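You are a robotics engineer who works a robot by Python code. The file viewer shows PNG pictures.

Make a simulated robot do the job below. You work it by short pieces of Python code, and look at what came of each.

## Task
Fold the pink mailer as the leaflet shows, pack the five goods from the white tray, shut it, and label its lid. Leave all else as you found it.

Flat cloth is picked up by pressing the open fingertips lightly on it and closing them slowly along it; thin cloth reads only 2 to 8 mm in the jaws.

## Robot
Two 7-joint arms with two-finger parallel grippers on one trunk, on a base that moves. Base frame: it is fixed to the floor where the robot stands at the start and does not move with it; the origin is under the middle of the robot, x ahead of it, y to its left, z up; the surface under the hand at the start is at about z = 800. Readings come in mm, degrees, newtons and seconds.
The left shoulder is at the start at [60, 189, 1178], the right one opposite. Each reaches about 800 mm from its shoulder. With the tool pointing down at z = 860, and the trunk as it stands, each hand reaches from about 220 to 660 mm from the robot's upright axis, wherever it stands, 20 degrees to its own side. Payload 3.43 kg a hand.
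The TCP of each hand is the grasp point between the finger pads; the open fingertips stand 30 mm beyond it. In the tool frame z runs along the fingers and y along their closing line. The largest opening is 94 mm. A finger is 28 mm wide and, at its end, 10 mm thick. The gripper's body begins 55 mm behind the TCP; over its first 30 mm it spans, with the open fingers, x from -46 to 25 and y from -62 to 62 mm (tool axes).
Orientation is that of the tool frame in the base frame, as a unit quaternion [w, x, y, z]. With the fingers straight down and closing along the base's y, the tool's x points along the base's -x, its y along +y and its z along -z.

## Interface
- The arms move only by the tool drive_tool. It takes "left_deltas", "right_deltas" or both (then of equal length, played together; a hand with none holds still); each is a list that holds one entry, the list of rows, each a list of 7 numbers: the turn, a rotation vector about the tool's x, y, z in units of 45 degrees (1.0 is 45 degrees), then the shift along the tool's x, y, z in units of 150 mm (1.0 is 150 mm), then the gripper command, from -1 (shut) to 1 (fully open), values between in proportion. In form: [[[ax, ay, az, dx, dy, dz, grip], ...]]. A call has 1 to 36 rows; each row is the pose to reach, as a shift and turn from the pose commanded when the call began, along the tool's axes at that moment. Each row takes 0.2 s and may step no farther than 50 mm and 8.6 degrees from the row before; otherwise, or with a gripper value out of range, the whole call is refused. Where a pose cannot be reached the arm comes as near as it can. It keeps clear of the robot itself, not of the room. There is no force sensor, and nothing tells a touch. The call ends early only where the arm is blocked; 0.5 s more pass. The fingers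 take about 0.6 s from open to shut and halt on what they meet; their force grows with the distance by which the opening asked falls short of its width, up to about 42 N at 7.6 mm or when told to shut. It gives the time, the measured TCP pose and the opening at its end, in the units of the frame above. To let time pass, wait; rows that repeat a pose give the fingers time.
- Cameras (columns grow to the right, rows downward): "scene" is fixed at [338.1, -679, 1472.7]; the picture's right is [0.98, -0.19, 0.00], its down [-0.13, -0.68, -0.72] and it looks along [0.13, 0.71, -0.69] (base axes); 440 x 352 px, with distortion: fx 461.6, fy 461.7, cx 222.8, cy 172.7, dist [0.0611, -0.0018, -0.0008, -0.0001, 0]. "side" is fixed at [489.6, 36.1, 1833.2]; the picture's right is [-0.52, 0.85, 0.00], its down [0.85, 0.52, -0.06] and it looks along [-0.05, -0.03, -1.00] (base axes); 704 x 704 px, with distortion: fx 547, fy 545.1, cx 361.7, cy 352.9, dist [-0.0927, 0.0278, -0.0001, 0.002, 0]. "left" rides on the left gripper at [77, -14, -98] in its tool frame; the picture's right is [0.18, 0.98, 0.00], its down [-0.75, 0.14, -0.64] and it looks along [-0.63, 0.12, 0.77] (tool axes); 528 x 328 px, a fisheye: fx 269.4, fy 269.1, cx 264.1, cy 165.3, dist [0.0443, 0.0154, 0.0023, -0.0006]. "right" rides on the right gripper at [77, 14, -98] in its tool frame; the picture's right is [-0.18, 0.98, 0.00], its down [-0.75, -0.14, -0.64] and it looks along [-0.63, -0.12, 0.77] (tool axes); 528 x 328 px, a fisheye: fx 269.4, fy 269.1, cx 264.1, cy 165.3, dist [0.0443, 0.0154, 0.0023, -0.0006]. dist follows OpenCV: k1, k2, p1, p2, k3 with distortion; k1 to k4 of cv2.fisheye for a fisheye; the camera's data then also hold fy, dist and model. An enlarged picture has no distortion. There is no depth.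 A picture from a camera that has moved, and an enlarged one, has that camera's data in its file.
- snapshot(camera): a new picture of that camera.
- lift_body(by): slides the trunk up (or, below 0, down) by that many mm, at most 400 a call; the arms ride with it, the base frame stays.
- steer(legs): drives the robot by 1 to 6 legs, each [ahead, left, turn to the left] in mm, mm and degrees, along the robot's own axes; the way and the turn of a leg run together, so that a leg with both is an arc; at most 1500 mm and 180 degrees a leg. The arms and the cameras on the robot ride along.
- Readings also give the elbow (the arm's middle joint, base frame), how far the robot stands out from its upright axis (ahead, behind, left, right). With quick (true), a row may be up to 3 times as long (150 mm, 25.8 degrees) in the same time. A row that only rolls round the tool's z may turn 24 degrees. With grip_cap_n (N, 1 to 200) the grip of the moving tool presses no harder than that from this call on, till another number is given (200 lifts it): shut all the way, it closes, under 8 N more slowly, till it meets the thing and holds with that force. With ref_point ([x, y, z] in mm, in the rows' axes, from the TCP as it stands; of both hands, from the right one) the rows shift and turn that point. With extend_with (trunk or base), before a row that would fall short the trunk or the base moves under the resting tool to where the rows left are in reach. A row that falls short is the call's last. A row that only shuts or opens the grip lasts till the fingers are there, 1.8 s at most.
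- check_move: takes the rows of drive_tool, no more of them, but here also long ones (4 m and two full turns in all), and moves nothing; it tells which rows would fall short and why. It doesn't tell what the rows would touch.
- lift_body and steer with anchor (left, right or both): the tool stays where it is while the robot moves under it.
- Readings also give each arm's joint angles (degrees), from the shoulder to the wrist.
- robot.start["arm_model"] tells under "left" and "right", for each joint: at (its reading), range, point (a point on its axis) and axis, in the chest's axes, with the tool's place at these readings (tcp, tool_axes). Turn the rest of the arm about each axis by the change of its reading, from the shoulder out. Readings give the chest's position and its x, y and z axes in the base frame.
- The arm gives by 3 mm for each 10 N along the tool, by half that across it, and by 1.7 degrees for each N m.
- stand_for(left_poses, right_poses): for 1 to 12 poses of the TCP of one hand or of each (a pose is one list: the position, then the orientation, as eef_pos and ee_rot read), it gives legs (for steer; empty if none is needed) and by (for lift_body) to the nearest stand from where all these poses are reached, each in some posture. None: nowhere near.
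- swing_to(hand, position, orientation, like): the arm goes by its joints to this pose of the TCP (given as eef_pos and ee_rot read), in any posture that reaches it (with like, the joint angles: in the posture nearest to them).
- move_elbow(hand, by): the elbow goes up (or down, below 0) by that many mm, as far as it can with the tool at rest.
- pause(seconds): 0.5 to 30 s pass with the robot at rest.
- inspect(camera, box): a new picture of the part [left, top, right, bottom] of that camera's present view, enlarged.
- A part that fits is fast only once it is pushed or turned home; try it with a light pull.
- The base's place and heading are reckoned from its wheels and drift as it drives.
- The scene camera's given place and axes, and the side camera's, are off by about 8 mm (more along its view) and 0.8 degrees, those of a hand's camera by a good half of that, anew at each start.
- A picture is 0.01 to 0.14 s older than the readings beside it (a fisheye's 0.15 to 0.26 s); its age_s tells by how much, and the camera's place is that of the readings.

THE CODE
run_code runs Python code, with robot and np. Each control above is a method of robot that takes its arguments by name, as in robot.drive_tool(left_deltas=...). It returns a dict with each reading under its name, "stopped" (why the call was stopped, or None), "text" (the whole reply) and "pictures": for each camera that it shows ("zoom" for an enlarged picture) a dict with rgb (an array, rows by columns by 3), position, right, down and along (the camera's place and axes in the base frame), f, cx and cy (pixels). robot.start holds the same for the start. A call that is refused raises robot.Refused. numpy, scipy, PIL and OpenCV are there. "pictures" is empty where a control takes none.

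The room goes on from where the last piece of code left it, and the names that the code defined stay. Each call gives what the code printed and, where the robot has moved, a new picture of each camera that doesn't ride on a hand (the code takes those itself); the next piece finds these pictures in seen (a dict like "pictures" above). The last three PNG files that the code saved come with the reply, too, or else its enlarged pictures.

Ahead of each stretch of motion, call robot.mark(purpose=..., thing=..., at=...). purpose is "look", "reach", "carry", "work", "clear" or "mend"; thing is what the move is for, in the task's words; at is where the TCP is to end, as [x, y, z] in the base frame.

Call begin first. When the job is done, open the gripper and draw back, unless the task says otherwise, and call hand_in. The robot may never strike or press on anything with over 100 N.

Request:
begin()

```text
The code runs in /workdir/runs/start0.
time_s: 0.0
left_eef_pos: [441.6, 360.5, 981.8]
left_ee_rot: [-0.001, 0.0, 1.0, -0.001]
left_gripper_width: 93.7
left_joint angles: [24.3, 32.7, 17.6, 93.6, 0.0, 36.1, -24.3]
left_elbow: [270.9, 284.9, 1387.7]
right_eef_pos: [349.3, -1.6, 996.7]
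right_ee_rot: [-0.001, 0.0, 1.0, -0.001]
right_gripper_width: 94.0
right_joint angles: [-32.9, 19.3, 22.3, 109.8, 0.0, 28.4, 32.9]
right_elbow: [216.3, -89.8, 1422.2]
trunk travel left (down, up): [-750.0, 240.0]
robot x, y, heading: [-1.2, -3.2, -0.1]
stands out: [495.0, 230.0, 424.0, 278.0]
chest position: [2.3, 1.0, 1176.8]
chest axes: [[1.0, 0.0, -0.0015], [0.0, 1.0, -0.0011], [0.0015, 0.0011, 1.0]]
at 0 s; pictures: scene, side
```

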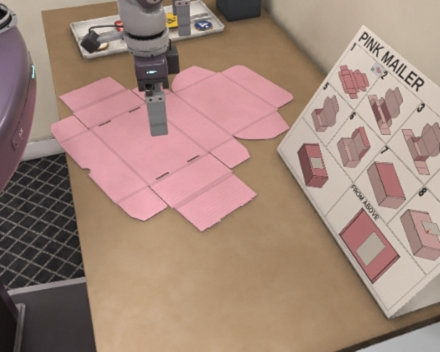

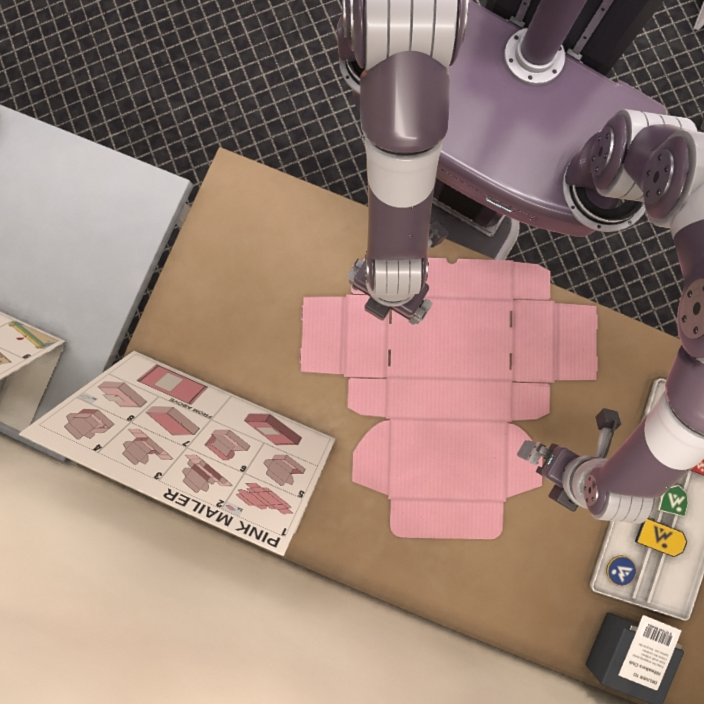

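```python
from PIL import Image
import cv2, json
print(robot.start.keys())
print(robot.start['text'] if 'text' in robot.start else '')
print(robot.start['arm_model'])
def save(p,name,scale=1):
    im=Image.fromarray(p['rgb'].astype(np.uint8))
    if scale!=1: im=im.resize((int(im.width*scale),int(im.height*scale)),Image.LANCZOS)
    im.save(name)
r=robot.inspect(camera='scene',box=[270,20,440,190]); z=r['pictures']['zoom']; save(z,'a.png'); print({k:(v if k!='rgb' else v.shape) for k,v in z.items()})
r=robot.inspect(camera='scene',box=[270,150,440,320]); z=r['pictures']['zoom']; save(z,'b.png')
r=robot.inspect(camera='side',box=[20,330,340,570]); z=r['pictures']['zoom']; save(z,'c.png')
```

```text
dict_keys(['stopped', 'text', 'time_s', 'left_eef_pos', 'left_ee_rot', 'left_gripper_width', 'left_joint angles', 'left_elbow', 'right_eef_pos', 'right_ee_rot', 'right_gripper_width', 'right_joint angles', 'right_elbow', 'trunk travel left (down, up)', 'robot x, y, heading', 'stands out', 'chest position', 'chest axes', 'pictures', 'arm_model'])
time_s: 0.0
left_eef_pos: [441.6, 360.5, 981.8]
left_ee_rot: [-0.001, 0.0, 1.0, -0.001]
left_gripper_width: 93.7
left_joint angles: [24.3, 32.7, 17.6, 93.6, 0.0, 36.1, -24.3]
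left_elbow: [270.9, 284.9, 1387.7]
right_eef_pos: [349.3, -1.6, 996.7]
right_ee_rot: [-0.001, 0.0, 1.0, -0.001]
right_gripper_width: 94.0
right_joint angles: [-32.9, 19.3, 22.3, 109.8, 0.0, 28.4, 32.9]
right_elbow: [216.3, -89.8, 1422.2]
trunk travel left (down, up): [-750.0, 240.0]
robot x, y, heading: [-1.2, -3.2, -0.1]
stands out: [495.0, 230.0, 424.0, 278.0]
chest position: [2.3, 1.0, 1176.8]
chest axes: [[1.0, 0.0, -0.0015], [0.0, 1.0, -0.0011], [0.0015, 0.0011, 1.0]]
{'left': {'at': [24.29, 32.72, 17.59, 93.6, 0.01, 36.06, -24.3], 'range': [[-129.0, 129.0], [-18.0, 155.0], [-26.0, 95.0], [2.0, 147.0], [-164.0, 164.0], [-115.0, 55.0], [-172.0, 172.0]], 'point': [[58.3, 187.7, -99.3], [58.2, 187.6, 0.7], [136.2, 222.7, 134.4], [267.6, 282.0, 209.4], [339.7, 314.5, 160.0], [438.7, 359.3, 11.6], [438.9, 359.3, -58.4]], 'axis': [[-0.0015, -0.0011, 1.0], [-0.4113, 0.9115, 0.0004], [-0.4113, 0.9115, 0.0004], [-0.4113, 0.9115, 0.0004], [-0.5382, -0.2432, 0.8069], [-0.4114, 0.9114, 0.0002], [-0.0021, -0.0012, 1.0]], 'slides': [False, False, False, False, False, False, False], 'tcp': [439.1, 359.5, -193.4], 'tool_axes': [[-1.0, 0.0001, -0.0021], [0.0001, 1.0, 0.0012], [0.0021, 0.0012, -1.0]]}, 'right': {'at': [-32.85, 19.34, 22.34, 109.85, -0.03, 28.44, 32.88], 'range': [[-129.0, 129.0], [-18.0, 155.0], [-26.0, 95.0], [2.0, 147.0], [-164.0, 164.0], [-115.0, 55.0], [-172.0, 172.0]], 'point': [[58.3, -190.0, -99.7], [58.2, -190.1, 0.3], [102.1, -161.7, 150.2], [212.4, -90.5, 245.9], [272.8, -51.5, 186.5], [346.7, -3.8, 25.0], [346.9, -3.7, -45.0]], 'axis': [[0.0015, 0.0011, -1.0], [-0.5425, 0.8401, 0.0001], [-0.5425, 0.8401, 0.0001], [-0.5425, 0.8401, 0.0001], [0.4018, 0.2596, -0.8782], [-0.5428, 0.8398, -0.0002], [0.0022, 0.0012, -1.0]], 'slides': [False, False, False, False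, False, False, False], 'tcp': [347.1, -3.6, -180.0], 'tool_axes': [[-1.0, 0.0, -0.0022], [0.0, 1.0, 0.0012], [0.0022, 0.0012, -1.0]]}}
{'position': array([ 338.1, -679. , 1472.7]), 'right': array([ 0.9826, -0.1859,  0.    ]), 'down': array([-0.129 , -0.6818, -0.72  ]), 'along': array([ 0.1338,  0.7075, -0.6939]), 'f': 959.4, 'cx': -27.3, 'cy': 314.8, 'age_s': 0.036, 'rgb': (351, 440, 3)}
at 0 s; pictures: a.png, b.png, c.png
```

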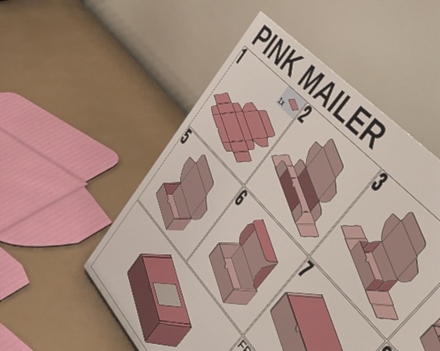

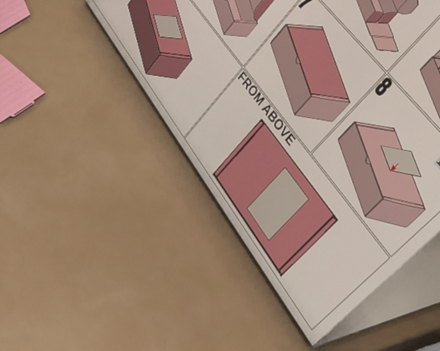

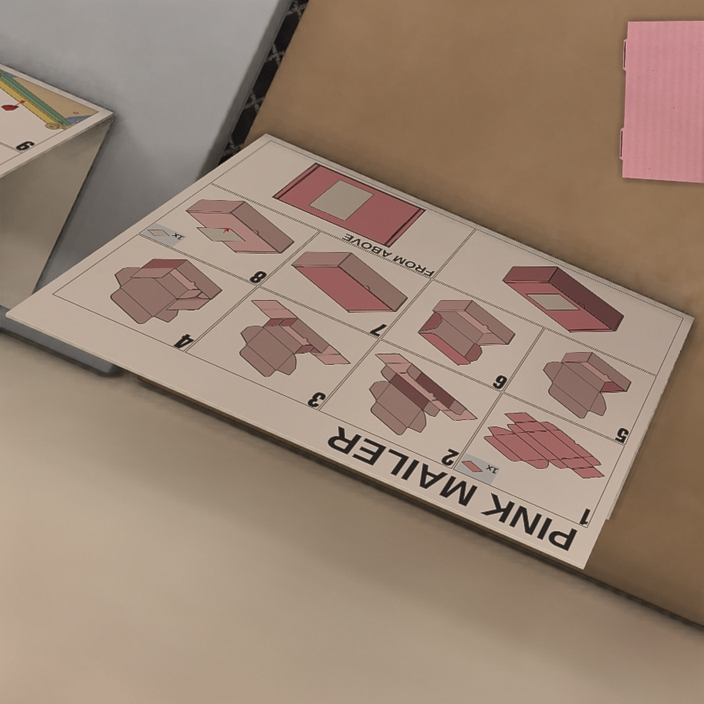

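```python
def unproj(p,u,v,z=None):
    # ray from pixel
    pos=np.array(p['position'],float);R=np.array([p['right'],p['down'],p['along']],float)
    f=p['f'];fy=p.get('fy',f)
    if 'dist' in p and p['dist'] is not None:
        K=np.array([[f,0,p['cx']],[0,fy,p['cy']],[0,0,1]],float);d=np.array(p['dist'],float)
        pt=np.array([[[u,v]]],float)
        if 'fish' in str(p.get('model','')): q=cv2.fisheye.undistortPoints(pt,K,d)[0,0]
        else: q=cv2.undistortPoints(pt,K,d)[0,0]
    else: q=np.array([(u-p['cx'])/f,(v-p['cy'])/fy])
    d=q[0]*R[0]+q[1]*R[1]+R[2]
    if z is None: return pos,d/np.linalg.norm(d)
    return pos+d*(z-pos[2])/d[2]
def proj(p,P):
    P=np.atleast_2d(np.array(P,float))
    pos=np.array(p['position'],float);R=np.array([p['right'],p['down'],p['along']],float)
    c=(P-pos)@R.T
    f=p['f'];fy=p.get('fy',f)
    if 'dist' in p and p['dist'] is not None:
        K=np.array([[f,0,p['cx']],[0,fy,p['cy']],[0,0,1]],float);d=np.array(p['dist'],float)
        if 'fish' in str(p.get('model','')):
            r=np.hypot(c[:,0],c[:,1]);th=np.arctan2(r,c[:,2]);td=th*(1+d[0]*th**2+d[1]*th**4+d[2]*th**6+d[3]*th**8)
            s=td/np.maximum(r,1e-9)
            return np.stack([f*c[:,0]*s+p['cx'],fy*c[:,1]*s+p['cy']],1)
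        return cv2.projectPoints(c.reshape(-1,1,3),np.zeros(3),np.zeros(3),K,d)[0][:,0]
    return np.stack([f*c[:,0]/c[:,2]+p['cx'],fy*c[:,1]/c[:,2]+p['cy']],1)
def zoom(cam,box):
    return robot.inspect(camera=cam,box=[int(b) for b in box])['pictures']['zoom']
for c in ['scene','side']:
    print({k:(v if k!='rgb' else v.shape) for k,v in robot.start['pictures'][c].items()})
ims=[]
for n,b in enumerate([[170,450,300,550],[100,410,220,520],[40,380,160,480]]):
    z=zoom('side',b); Image.fromarray(z['rgb']).rotate(205,expand=True,resample=Image.BICUBIC).save('abc'[n]+'.png')
```

```text
{'position': array([ 338.1, -679. , 1472.7]), 'right': array([ 0.9826, -0.1859,  0.    ]), 'down': array([-0.129 , -0.6818, -0.72  ]), 'along': array([ 0.1338,  0.7075, -0.6939]), 'f': 461.6, 'cx': 222.8, 'cy': 172.7, 'fy': 461.7, 'dist': array([ 0.0611, -0.0018, -0.0008, -0.0001,  0.    ]), 'model': 'radial', 'age_s': 0.036, 'rgb': (352, 440, 3)}
{'position': array([ 489.6,   36.1, 1833.2]), 'right': array([-0.5206,  0.8538,  0.    ]), 'down': array([ 0.8521,  0.5195, -0.064 ]), 'along': array([-0.0547, -0.0333, -0.9979]), 'f': 547.0, 'cx': 361.7, 'cy': 352.9, 'fy': 545.1, 'dist': array([-0.0927,  0.0278, -0.0001,  0.002 ,  0.    ]), 'model': 'radial', 'age_s': 0.021, 'rgb': (704, 704, 3)}
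at 0 s; pictures: a.png, b.png, c.png
```

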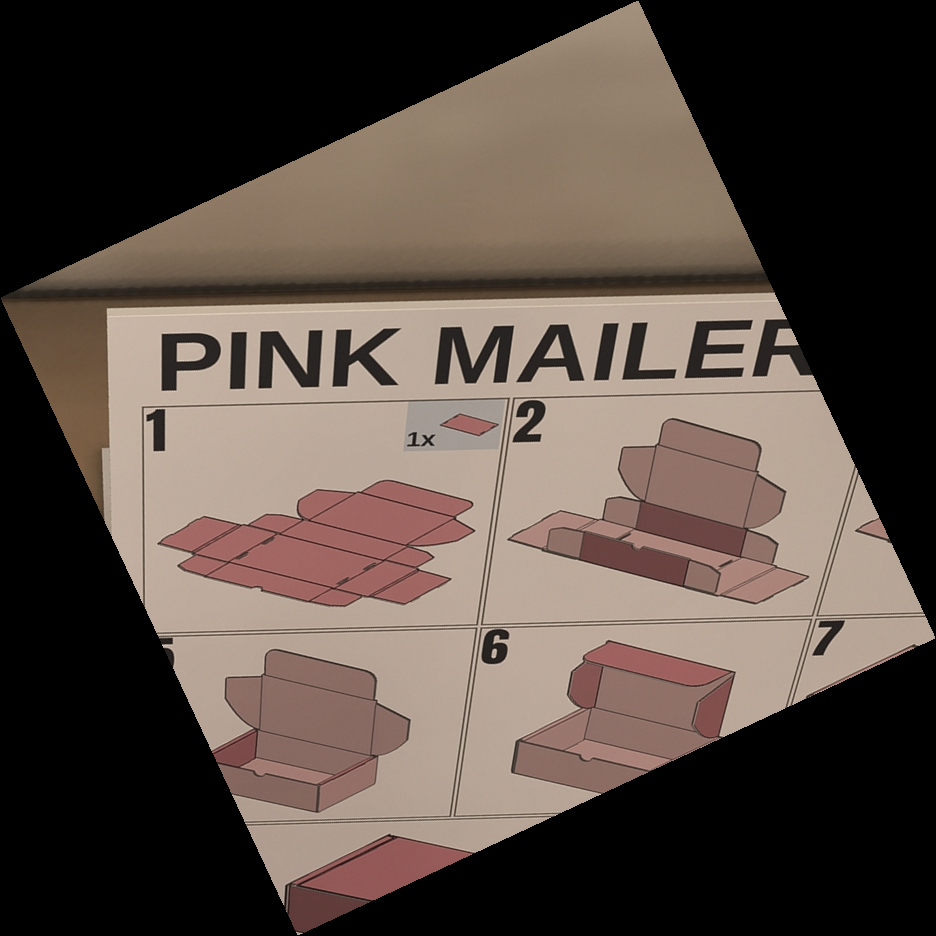

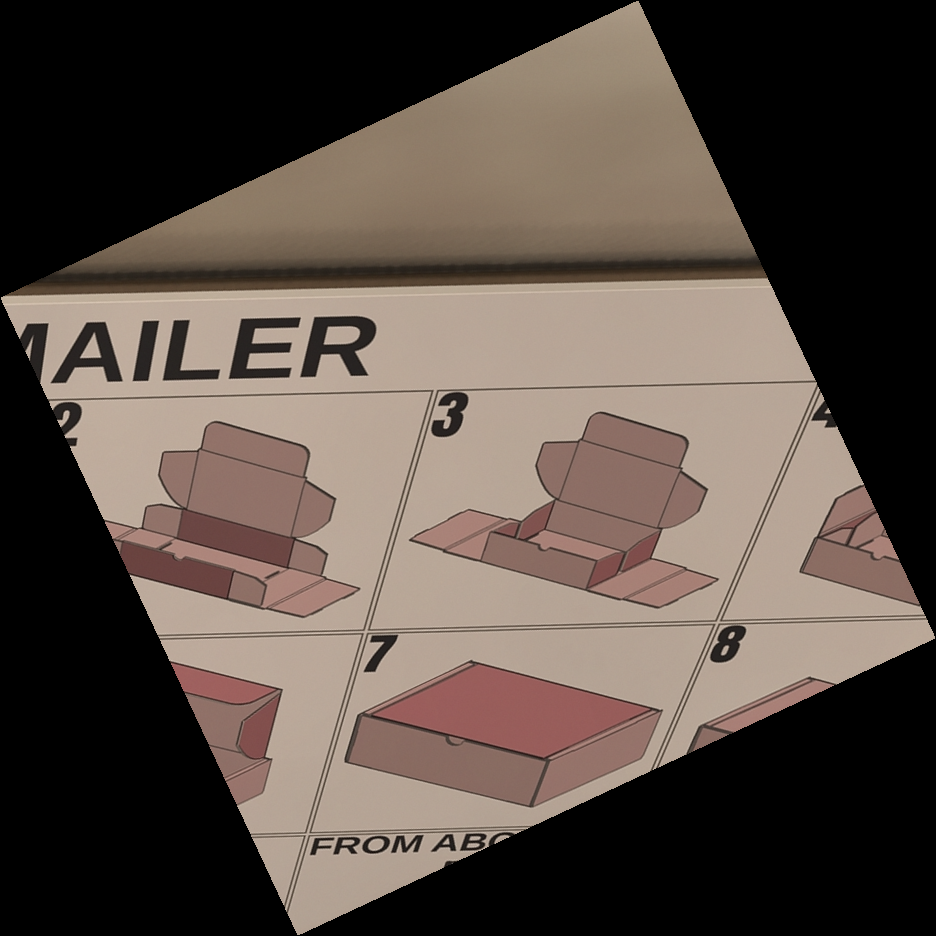

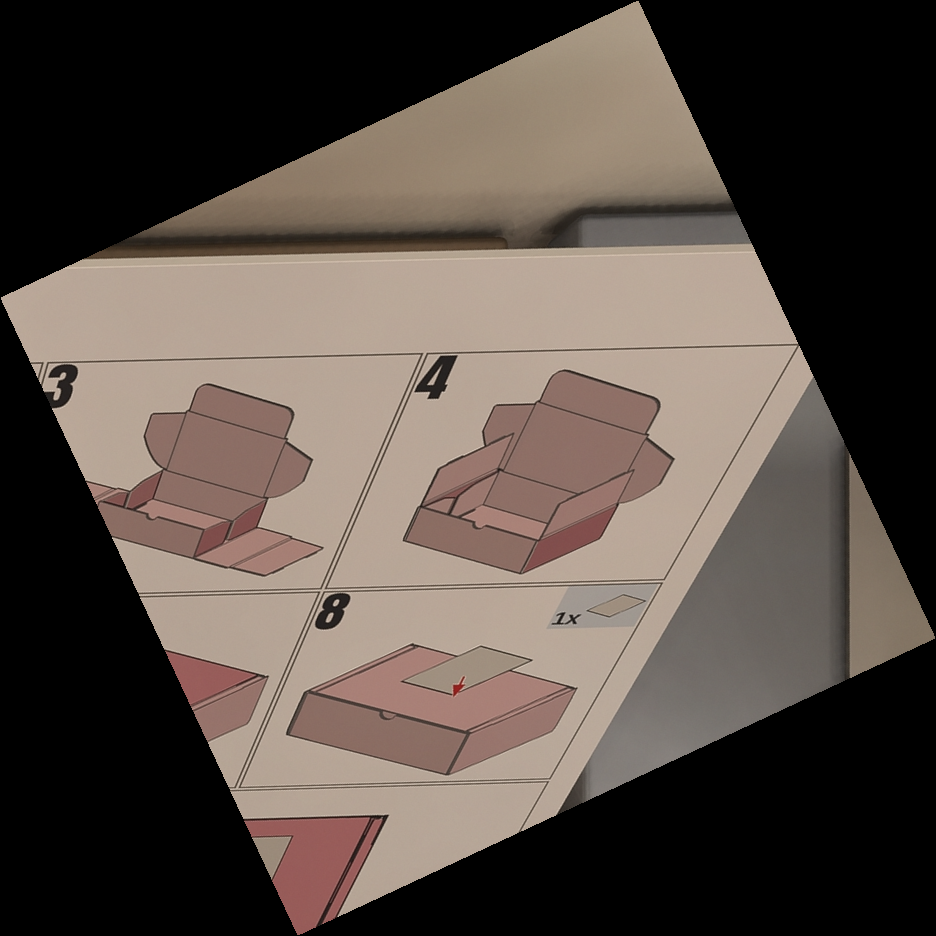

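```python
L0=robot.snapshot(camera='left')['pictures']['left'];R0=robot.snapshot(camera='right')['pictures']['right']
print({k:(v if k!='rgb' else v.shape) for k,v in L0.items()})
save(L0,'a.png',2);save(R0,'b.png',2)
z=zoom('side',[480,380,704,704]);save(z,'c.png')
```

```text
{'position': array([ 365.8,  347.3, 1079.7]), 'right': array([-1.833e-01,  9.830e-01, -8.000e-04]), 'down': array([0.7554, 0.1413, 0.6399]), 'along': array([ 0.6292,  0.1167, -0.7685]), 'f': 269.4, 'cx': 264.1, 'cy': 165.3, 'fy': 269.1, 'dist': array([ 0.0443,  0.0154,  0.0023, -0.0006]), 'model': 'fisheye', 'age_s': 0.186, 'rgb': (328, 528, 3)}
at 0 s; pictures: a.png, b.png, c.png
```

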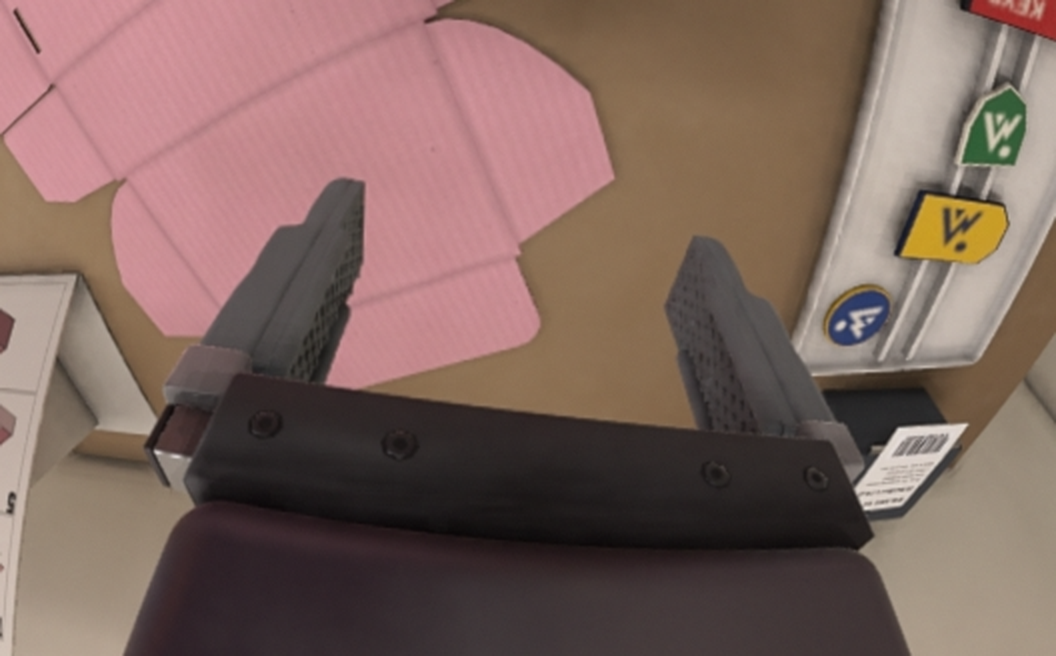

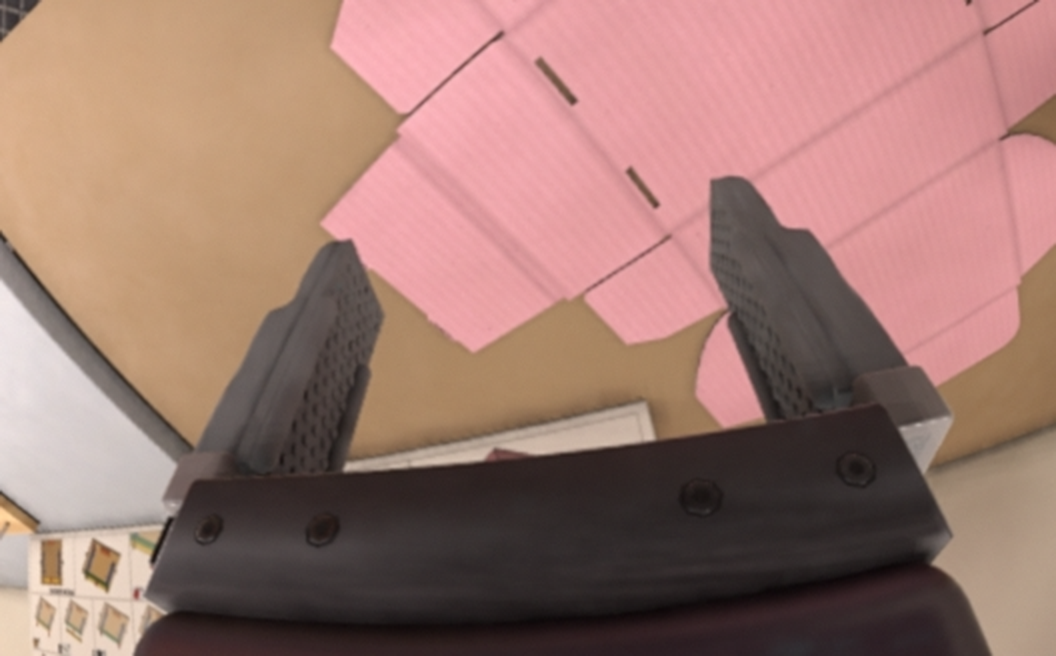

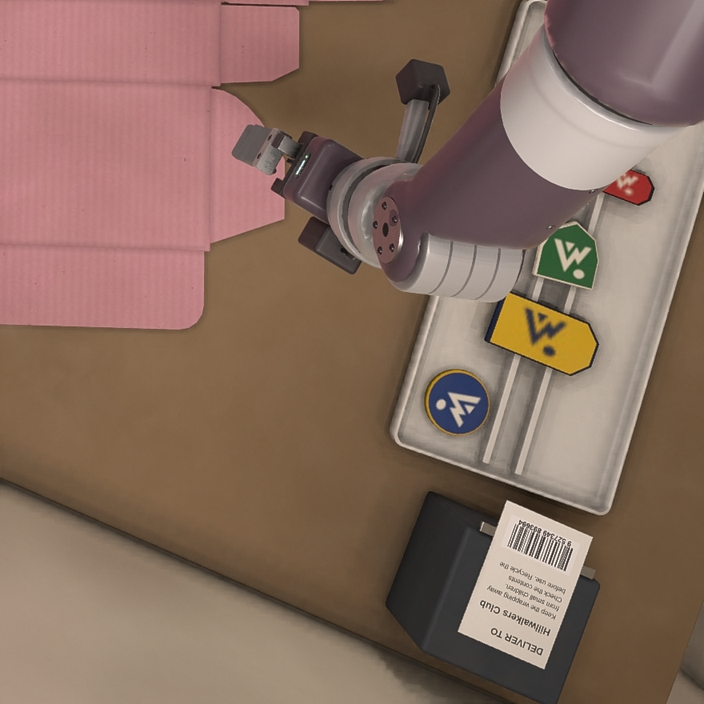

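```python
S0=zoom('side',[290,240,610,560]);save(S0,'a.png',1.5)
z=zoom('side',[125,350,245,470]);Image.fromarray(z['rgb']).rotate(205,expand=True,resample=Image.BICUBIC).save('b.png')
z=zoom('scene',[60,0,290,110]);save(z,'c.png',2)
print({k:(v if k!='rgb' else v.shape) for k,v in S0.items()})
```

```text
{'position': array([ 489.6,   36.1, 1833.2]), 'right': array([-0.5206,  0.8538,  0.    ]), 'down': array([ 0.8521,  0.5195, -0.064 ]), 'along': array([-0.0547, -0.0333, -0.9979]), 'f': 1168.3, 'cx': 157.3, 'cy': 246.8, 'age_s': 0.021, 'rgb': (704, 704, 3)}
at 0 s; pictures: a.png, b.png, c.png
```

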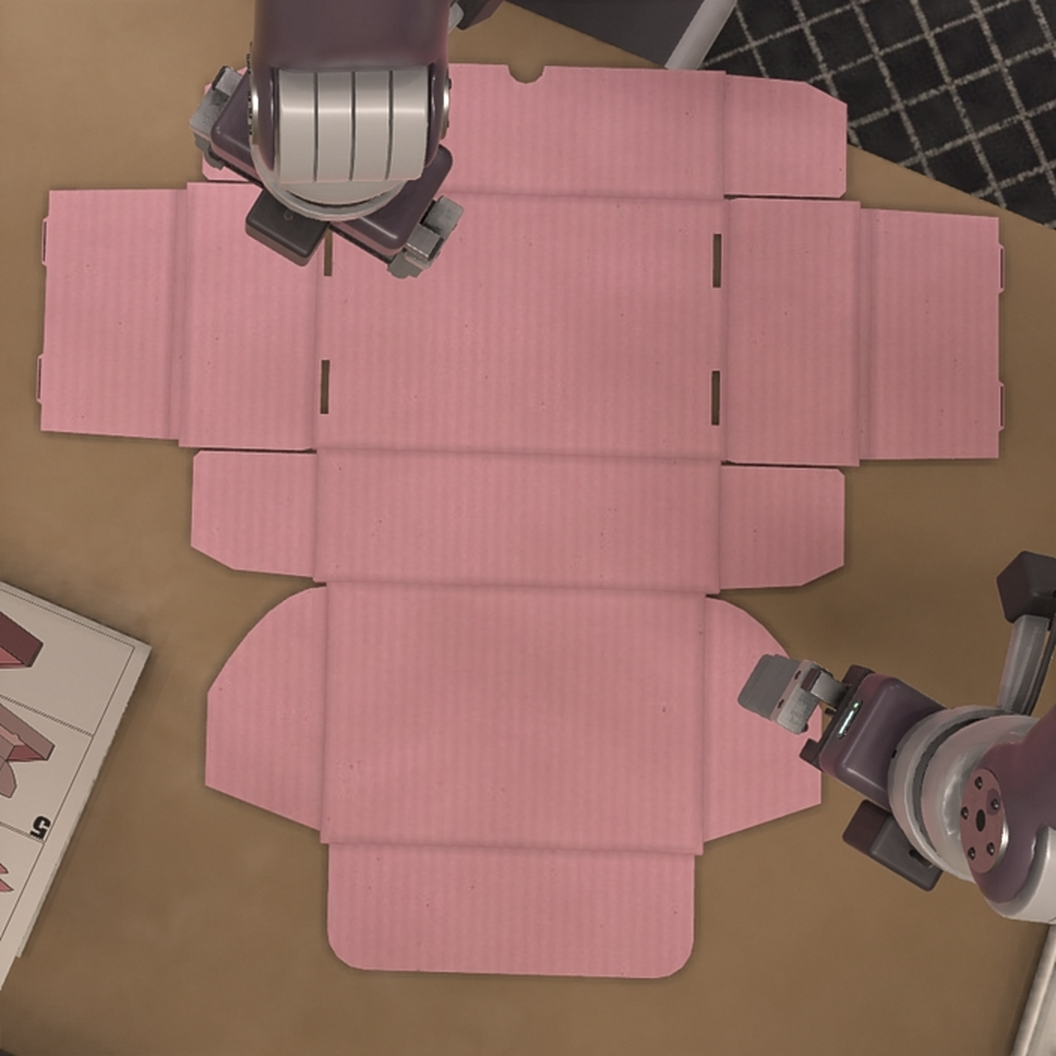

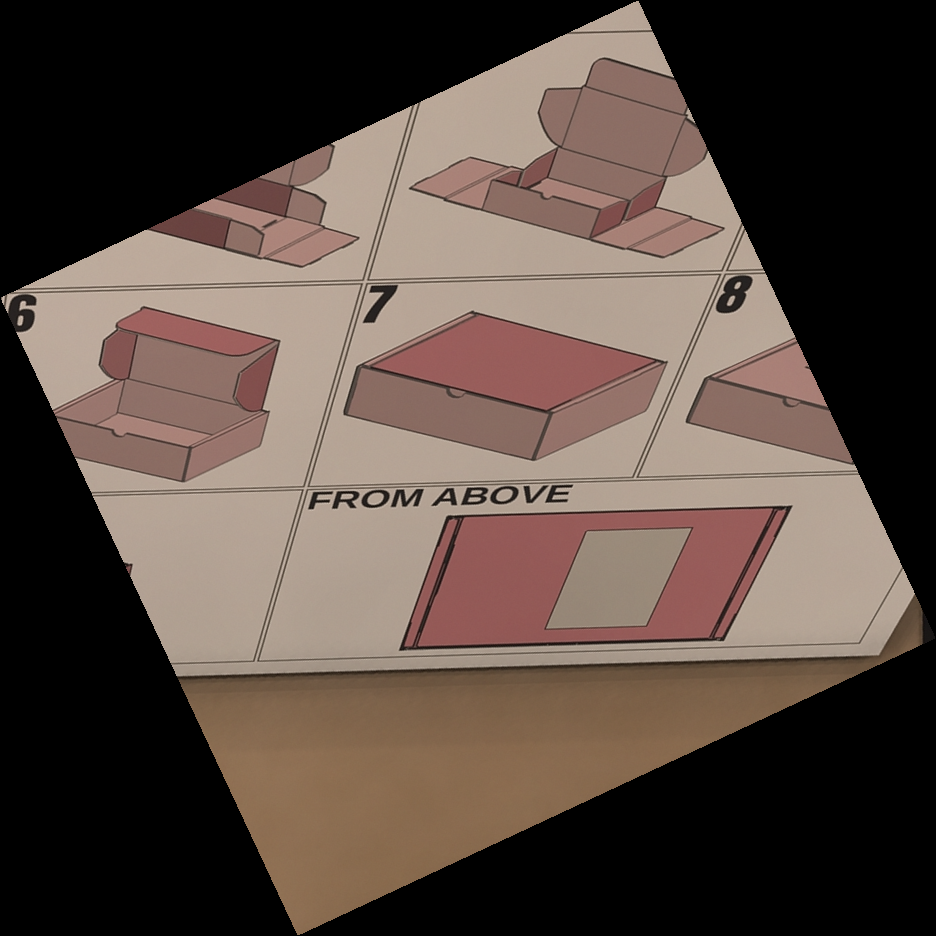

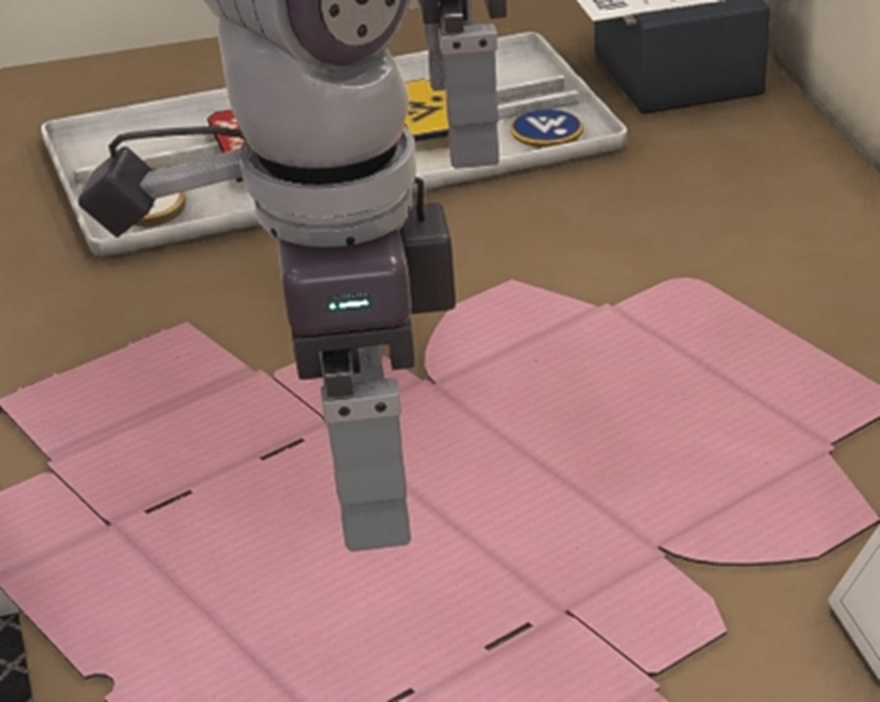

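```python
np.set_printoptions(precision=1,suppress=True,linewidth=160)
pts=dict(FL=(724,198),BL=(721,461),BR=(316,449),slotFL0=(717,234),slotFL1=(717,287),slotBL0=(716,371),slotBL1=(716,425),slotBR0=(325,360),slotBR1=(324,414),slotFR1=(328,275),
 frontTopL=(725,71),notch=(527,82),earFLtip=(846,196),earFLtop=(847,103),earFLtop2=(808,83),sideLtopF=(860,201),sideLtopB=(859,466),innerLF=(998,217),innerLB=(998,457),sideRtopF=(188,183),sideRtopB=(179,446),innerRF=(50,190),innerRB=(41,430),
 backTopL=(719,593),backTopR=(314,581),lidBL=(706,596),lidBR=(328,586),lidFL=(702,855),lidFR=(321,843),flapL=(821,803),flapR0=(206,785),flapR1=(207,693),tuckEnd=(510,974),earBL=(843,471),earBL2=(844,563),earBR=(194,452),earBR2=(191,546))
W={k:unproj(S0,(u+.5)/1.5-.5,(v+.5)/1.5-.5,803) for k,(u,v) in pts.items()}
for k,v in W.items(): print(k,v)
print('right cam')
for k,(u,v) in dict(FR=(503,36),BR=(670,237),BL=(985,32),innerRF=(321,225),innerRB=(474,352),sideRtopF=(398,131),sideRtopB=(568,301),slotBR0=(629,170),slotBR1=(657,206),slotFR0=(538,60),slotFR1=(574,102)).items():
    print(k,unproj(R0,u/2-.25,v/2-.25,803))
print('left cam')
for k,(u,v) in dict(BR=(53,86),lidBL=(425,23),flapL=(614,180),lidFL=(520,255),lidBR=(124,181),slotBR0=(16,10),slotBR1=(39,52)).items():
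    print(k,unproj(L0,u/2-.25,v/2-.25,803))
```

```text
FL [195.1 195.3 803. ]
BL [330.4 272.5 803. ]
BR [448.2  65.8 803. ]
slotFL0 [215.8 202.6 803. ]
slotFL1 [243.  218.6 803. ]
slotBL0 [286.3 243.2 803. ]
slotBL1 [313.7 259.3 803. ]
slotBR0 [400.6  43.2 803. ]
slotBR1 [428.2  59.2 803. ]
slotFR1 [356.6  18.6 803. ]
frontTopL [129.  157.3 803. ]
notch [196.1  60.  803. ]
earFLtip [156.4 256.5 803. ]
earFLtop [107.8 229.  803. ]
earFLtop2 [109.5 203.1 803. ]
sideLtopF [154.7 265.  803. ]
sideLtopB [290.8 343.1 803. ]
innerLF [120.4 339.6 803. ]
innerLB [243.7 410.2 803. ]
sideRtopF [352.9 -80.7 803. ]
sideRtopB [488.6  -3.8 803. ]
innerRF [ 399.1 -148.4  803. ]
innerRB [522.8 -78.  803. ]
backTopL [397.5 310.4 803. ]
backTopR [514.8 104.8 803. ]
lidBL [403.  304.8 803. ]
lidBR [513.  113.3 803. ]
lidFL [532.7 378.2 803. ]
lidFR [641.7 186.4 803. ]
flapL [471.2 422.1 803. ]
flapR0 [648.1 112.2 803. ]
flapR1 [602.7  85.2 803. ]
tuckEnd [648.6 317.9 803. ]
earBL [298.2 336.6 803. ]
earBL2 [344.4 364.  803. ]
earBR [487.    5.5 803. ]
earBR2 [534.8  32.7 803. ]
right cam
FR [314.4  -7.  803. ]
BR [450.7  71.  803. ]
BL [331.1 279.9 803. ]
innerRF [ 400.4 -143.1  803. ]
innerRB [522.6 -73.  803. ]
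sideRtopF [353.4 -75.3 803. ]
sideRtopB [489.2   0.5 803. ]
slotBR0 [401.6  48.9 803. ]
slotBR1 [427.6  63.8 803. ]
slotFR0 [330.3   8.2 803. ]
slotFR1 [356.5  23.3 803. ]
left cam
BR [454.6  69.3 803. ]
lidBL [409.4 303.8 803. ]
flapL [476.2 415.8 803. ]
lidFL [534.7 373.3 803. ]
lidBR [517.2 112.9 803. ]
slotBR0 [406.6  49.  803. ]
slotBR1 [433.   62.7 803. ]
at 0 s; pictures: none, as the robot has not moved
```

```python
Z1=zoom('scene',[110,160,270,240]);save(Z1,'a.png',2.2)
Z2=zoom('scene',[200,60,300,170]);save(Z2,'b.png',2.2)
Z3=zoom('scene',[40,70,140,200]);save(Z3,'c.png',2.2)
sd=robot.start['pictures']['side']
for uv in [(219,149),(366,208),(551,283),(676,335),(130,345),(67,461),(300,560),(600,697)]:
    print(uv,unproj(sd,*uv,800))
```

```text
(219, 149) [ 233.7 -451.2  800. ]
(366, 208) [ 187.6 -138.4  800. ]
(551, 283) [127.1 242.7 800. ]
(676, 335) [ 84.6 505.7 800. ]
(130, 345) [ 652.8 -388.4  800. ]
(67, 461) [ 908.4 -375.2  800. ]
(300, 560) [826.8 105.8 800. ]
(600, 697) [760.1 731.  800. ]
at 0 s; pictures: a.png, b.png, c.png
```

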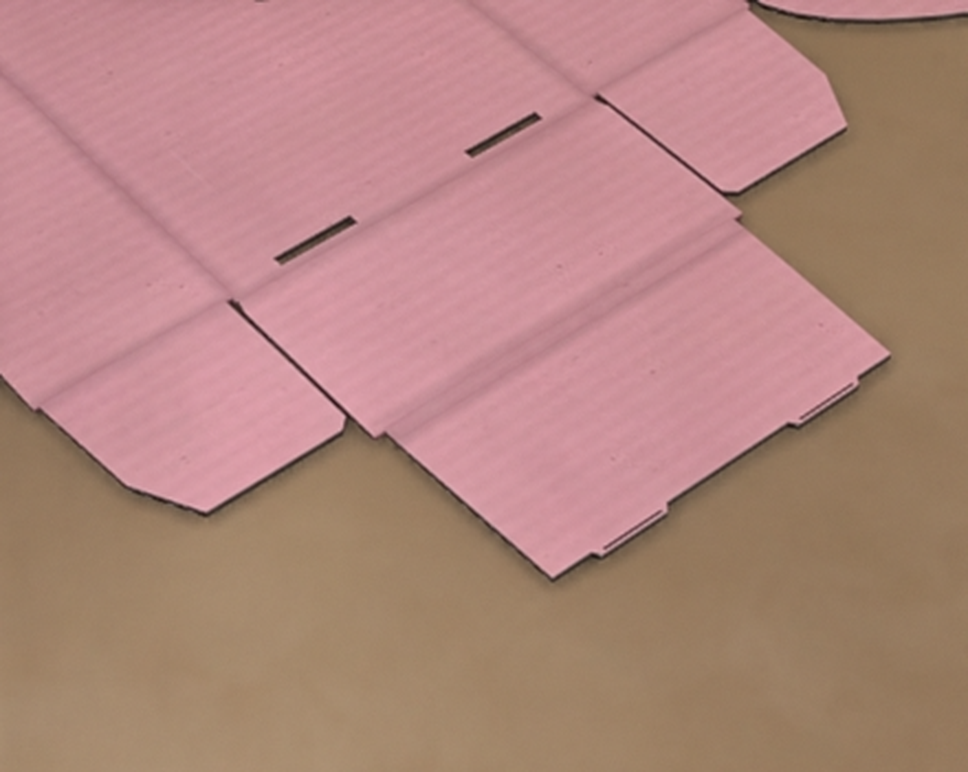

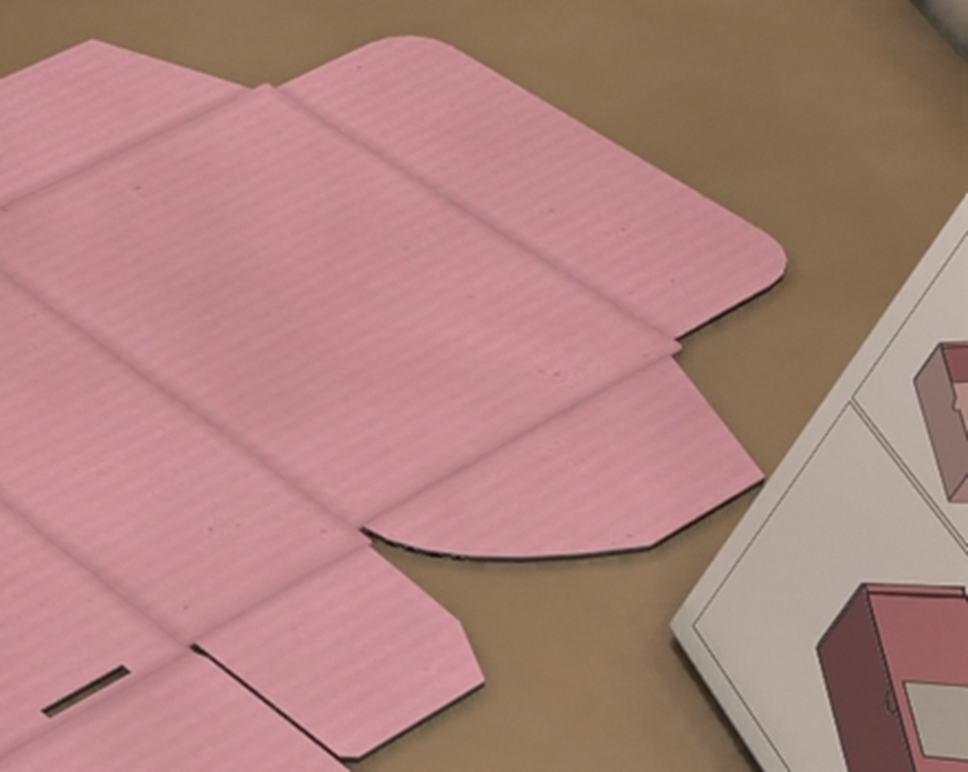

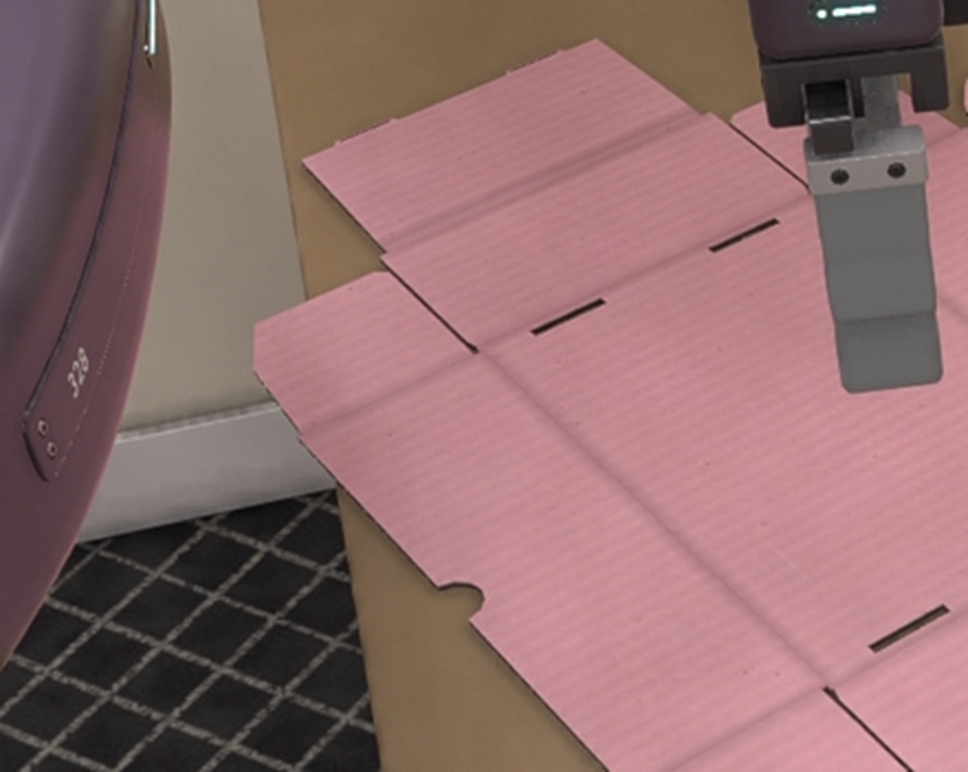

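```python
from scipy.spatial.transform import Rotation as Rot
from scipy.optimize import least_squares
from PIL import ImageDraw
def Rz(a):
    a=np.radians(a);return np.array([[np.cos(a),-np.sin(a),0],[np.sin(a),np.cos(a),0],[0,0,1]])
def tiles(cam,box,size):
    out=[];l,t,r,b=box
    nx=max(1,int(np.ceil((r-l)/(size*0.9))));ny=max(1,int(np.ceil((b-t)/(size*0.9))))
    for y in np.linspace(t,max(t,b-size),ny):
        for x in np.linspace(l,max(l,r-size),nx):
            out.append(zoom(cam,[x,y,x+size,y+size]))
    return out
def ortho(pics,O,yaw,ur,vr,res=0.3,grid=10,name=None):
    # image: right = -v, up = +u
    us=np.arange(ur[1],ur[0],-res);vs=np.arange(vr[1],vr[0],-res)
    V,U=np.meshgrid(vs,us);P=np.stack([U,V,0*U],-1).reshape(-1,3)@Rz(yaw).T+np.array(O)
    out=np.zeros(U.shape+(3,),np.uint8);best=np.full(U.shape,-1e9)
    for p in pics:
        uv=proj(p,P).reshape(U.shape+(2,)).astype(np.float32);h,w=p['rgb'].shape[:2]
        m=np.minimum(np.minimum(uv[...,0],w-1-uv[...,0]),np.minimum(uv[...,1],h-1-uv[...,1]))
        im=cv2.remap(p['rgb'].astype(np.uint8),uv[...,0],uv[...,1],cv2.INTER_CUBIC)
        k=(m>best)&(m>0);out[k]=im[k];best=np.where(k,m,best)
    im=Image.fromarray(out);d=ImageDraw.Draw(im)
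    if grid:
        for u in np.arange(np.ceil(ur[0]/grid)*grid,ur[1],grid):
            y=(ur[1]-u)/res;d.text((10,y-5),'%d'%u,fill=(255,255,0));d.line([0,y,8,y],fill=(255,255,0))
            for v in np.arange(np.ceil(vr[0]/grid)*grid,vr[1],grid):
                x=(vr[1]-v)/res;d.ellipse([x-.7,y-.7,x+.7,y+.7],fill=(0,255,255))
        for i,v in enumerate(np.arange(np.ceil(vr[0]/grid)*grid,vr[1],grid)):
            x=(vr[1]-v)/res;d.text((x-8,10+10*(i%2)),'%d'%v,fill=(255,255,0));d.line([x,0,x,8],fill=(255,255,0))
    if name: im.save(name)
    return im
T0=tiles('side',[290,245,610,550],120)
O0=np.array([321.7,130.6,802]);Y0=29.75
ortho(T0,O0,Y0,(-170,170),(0,300),0.3,10,'a.png')
ortho(T0,O0,Y0,(-170,170),(-300,0),0.3,10,'b.png')
ortho(T0,O0,Y0,(130,400),(-200,200),0.35,10,'c.png')
```

```text
at 0 s; pictures: a.png, b.png, c.png
```

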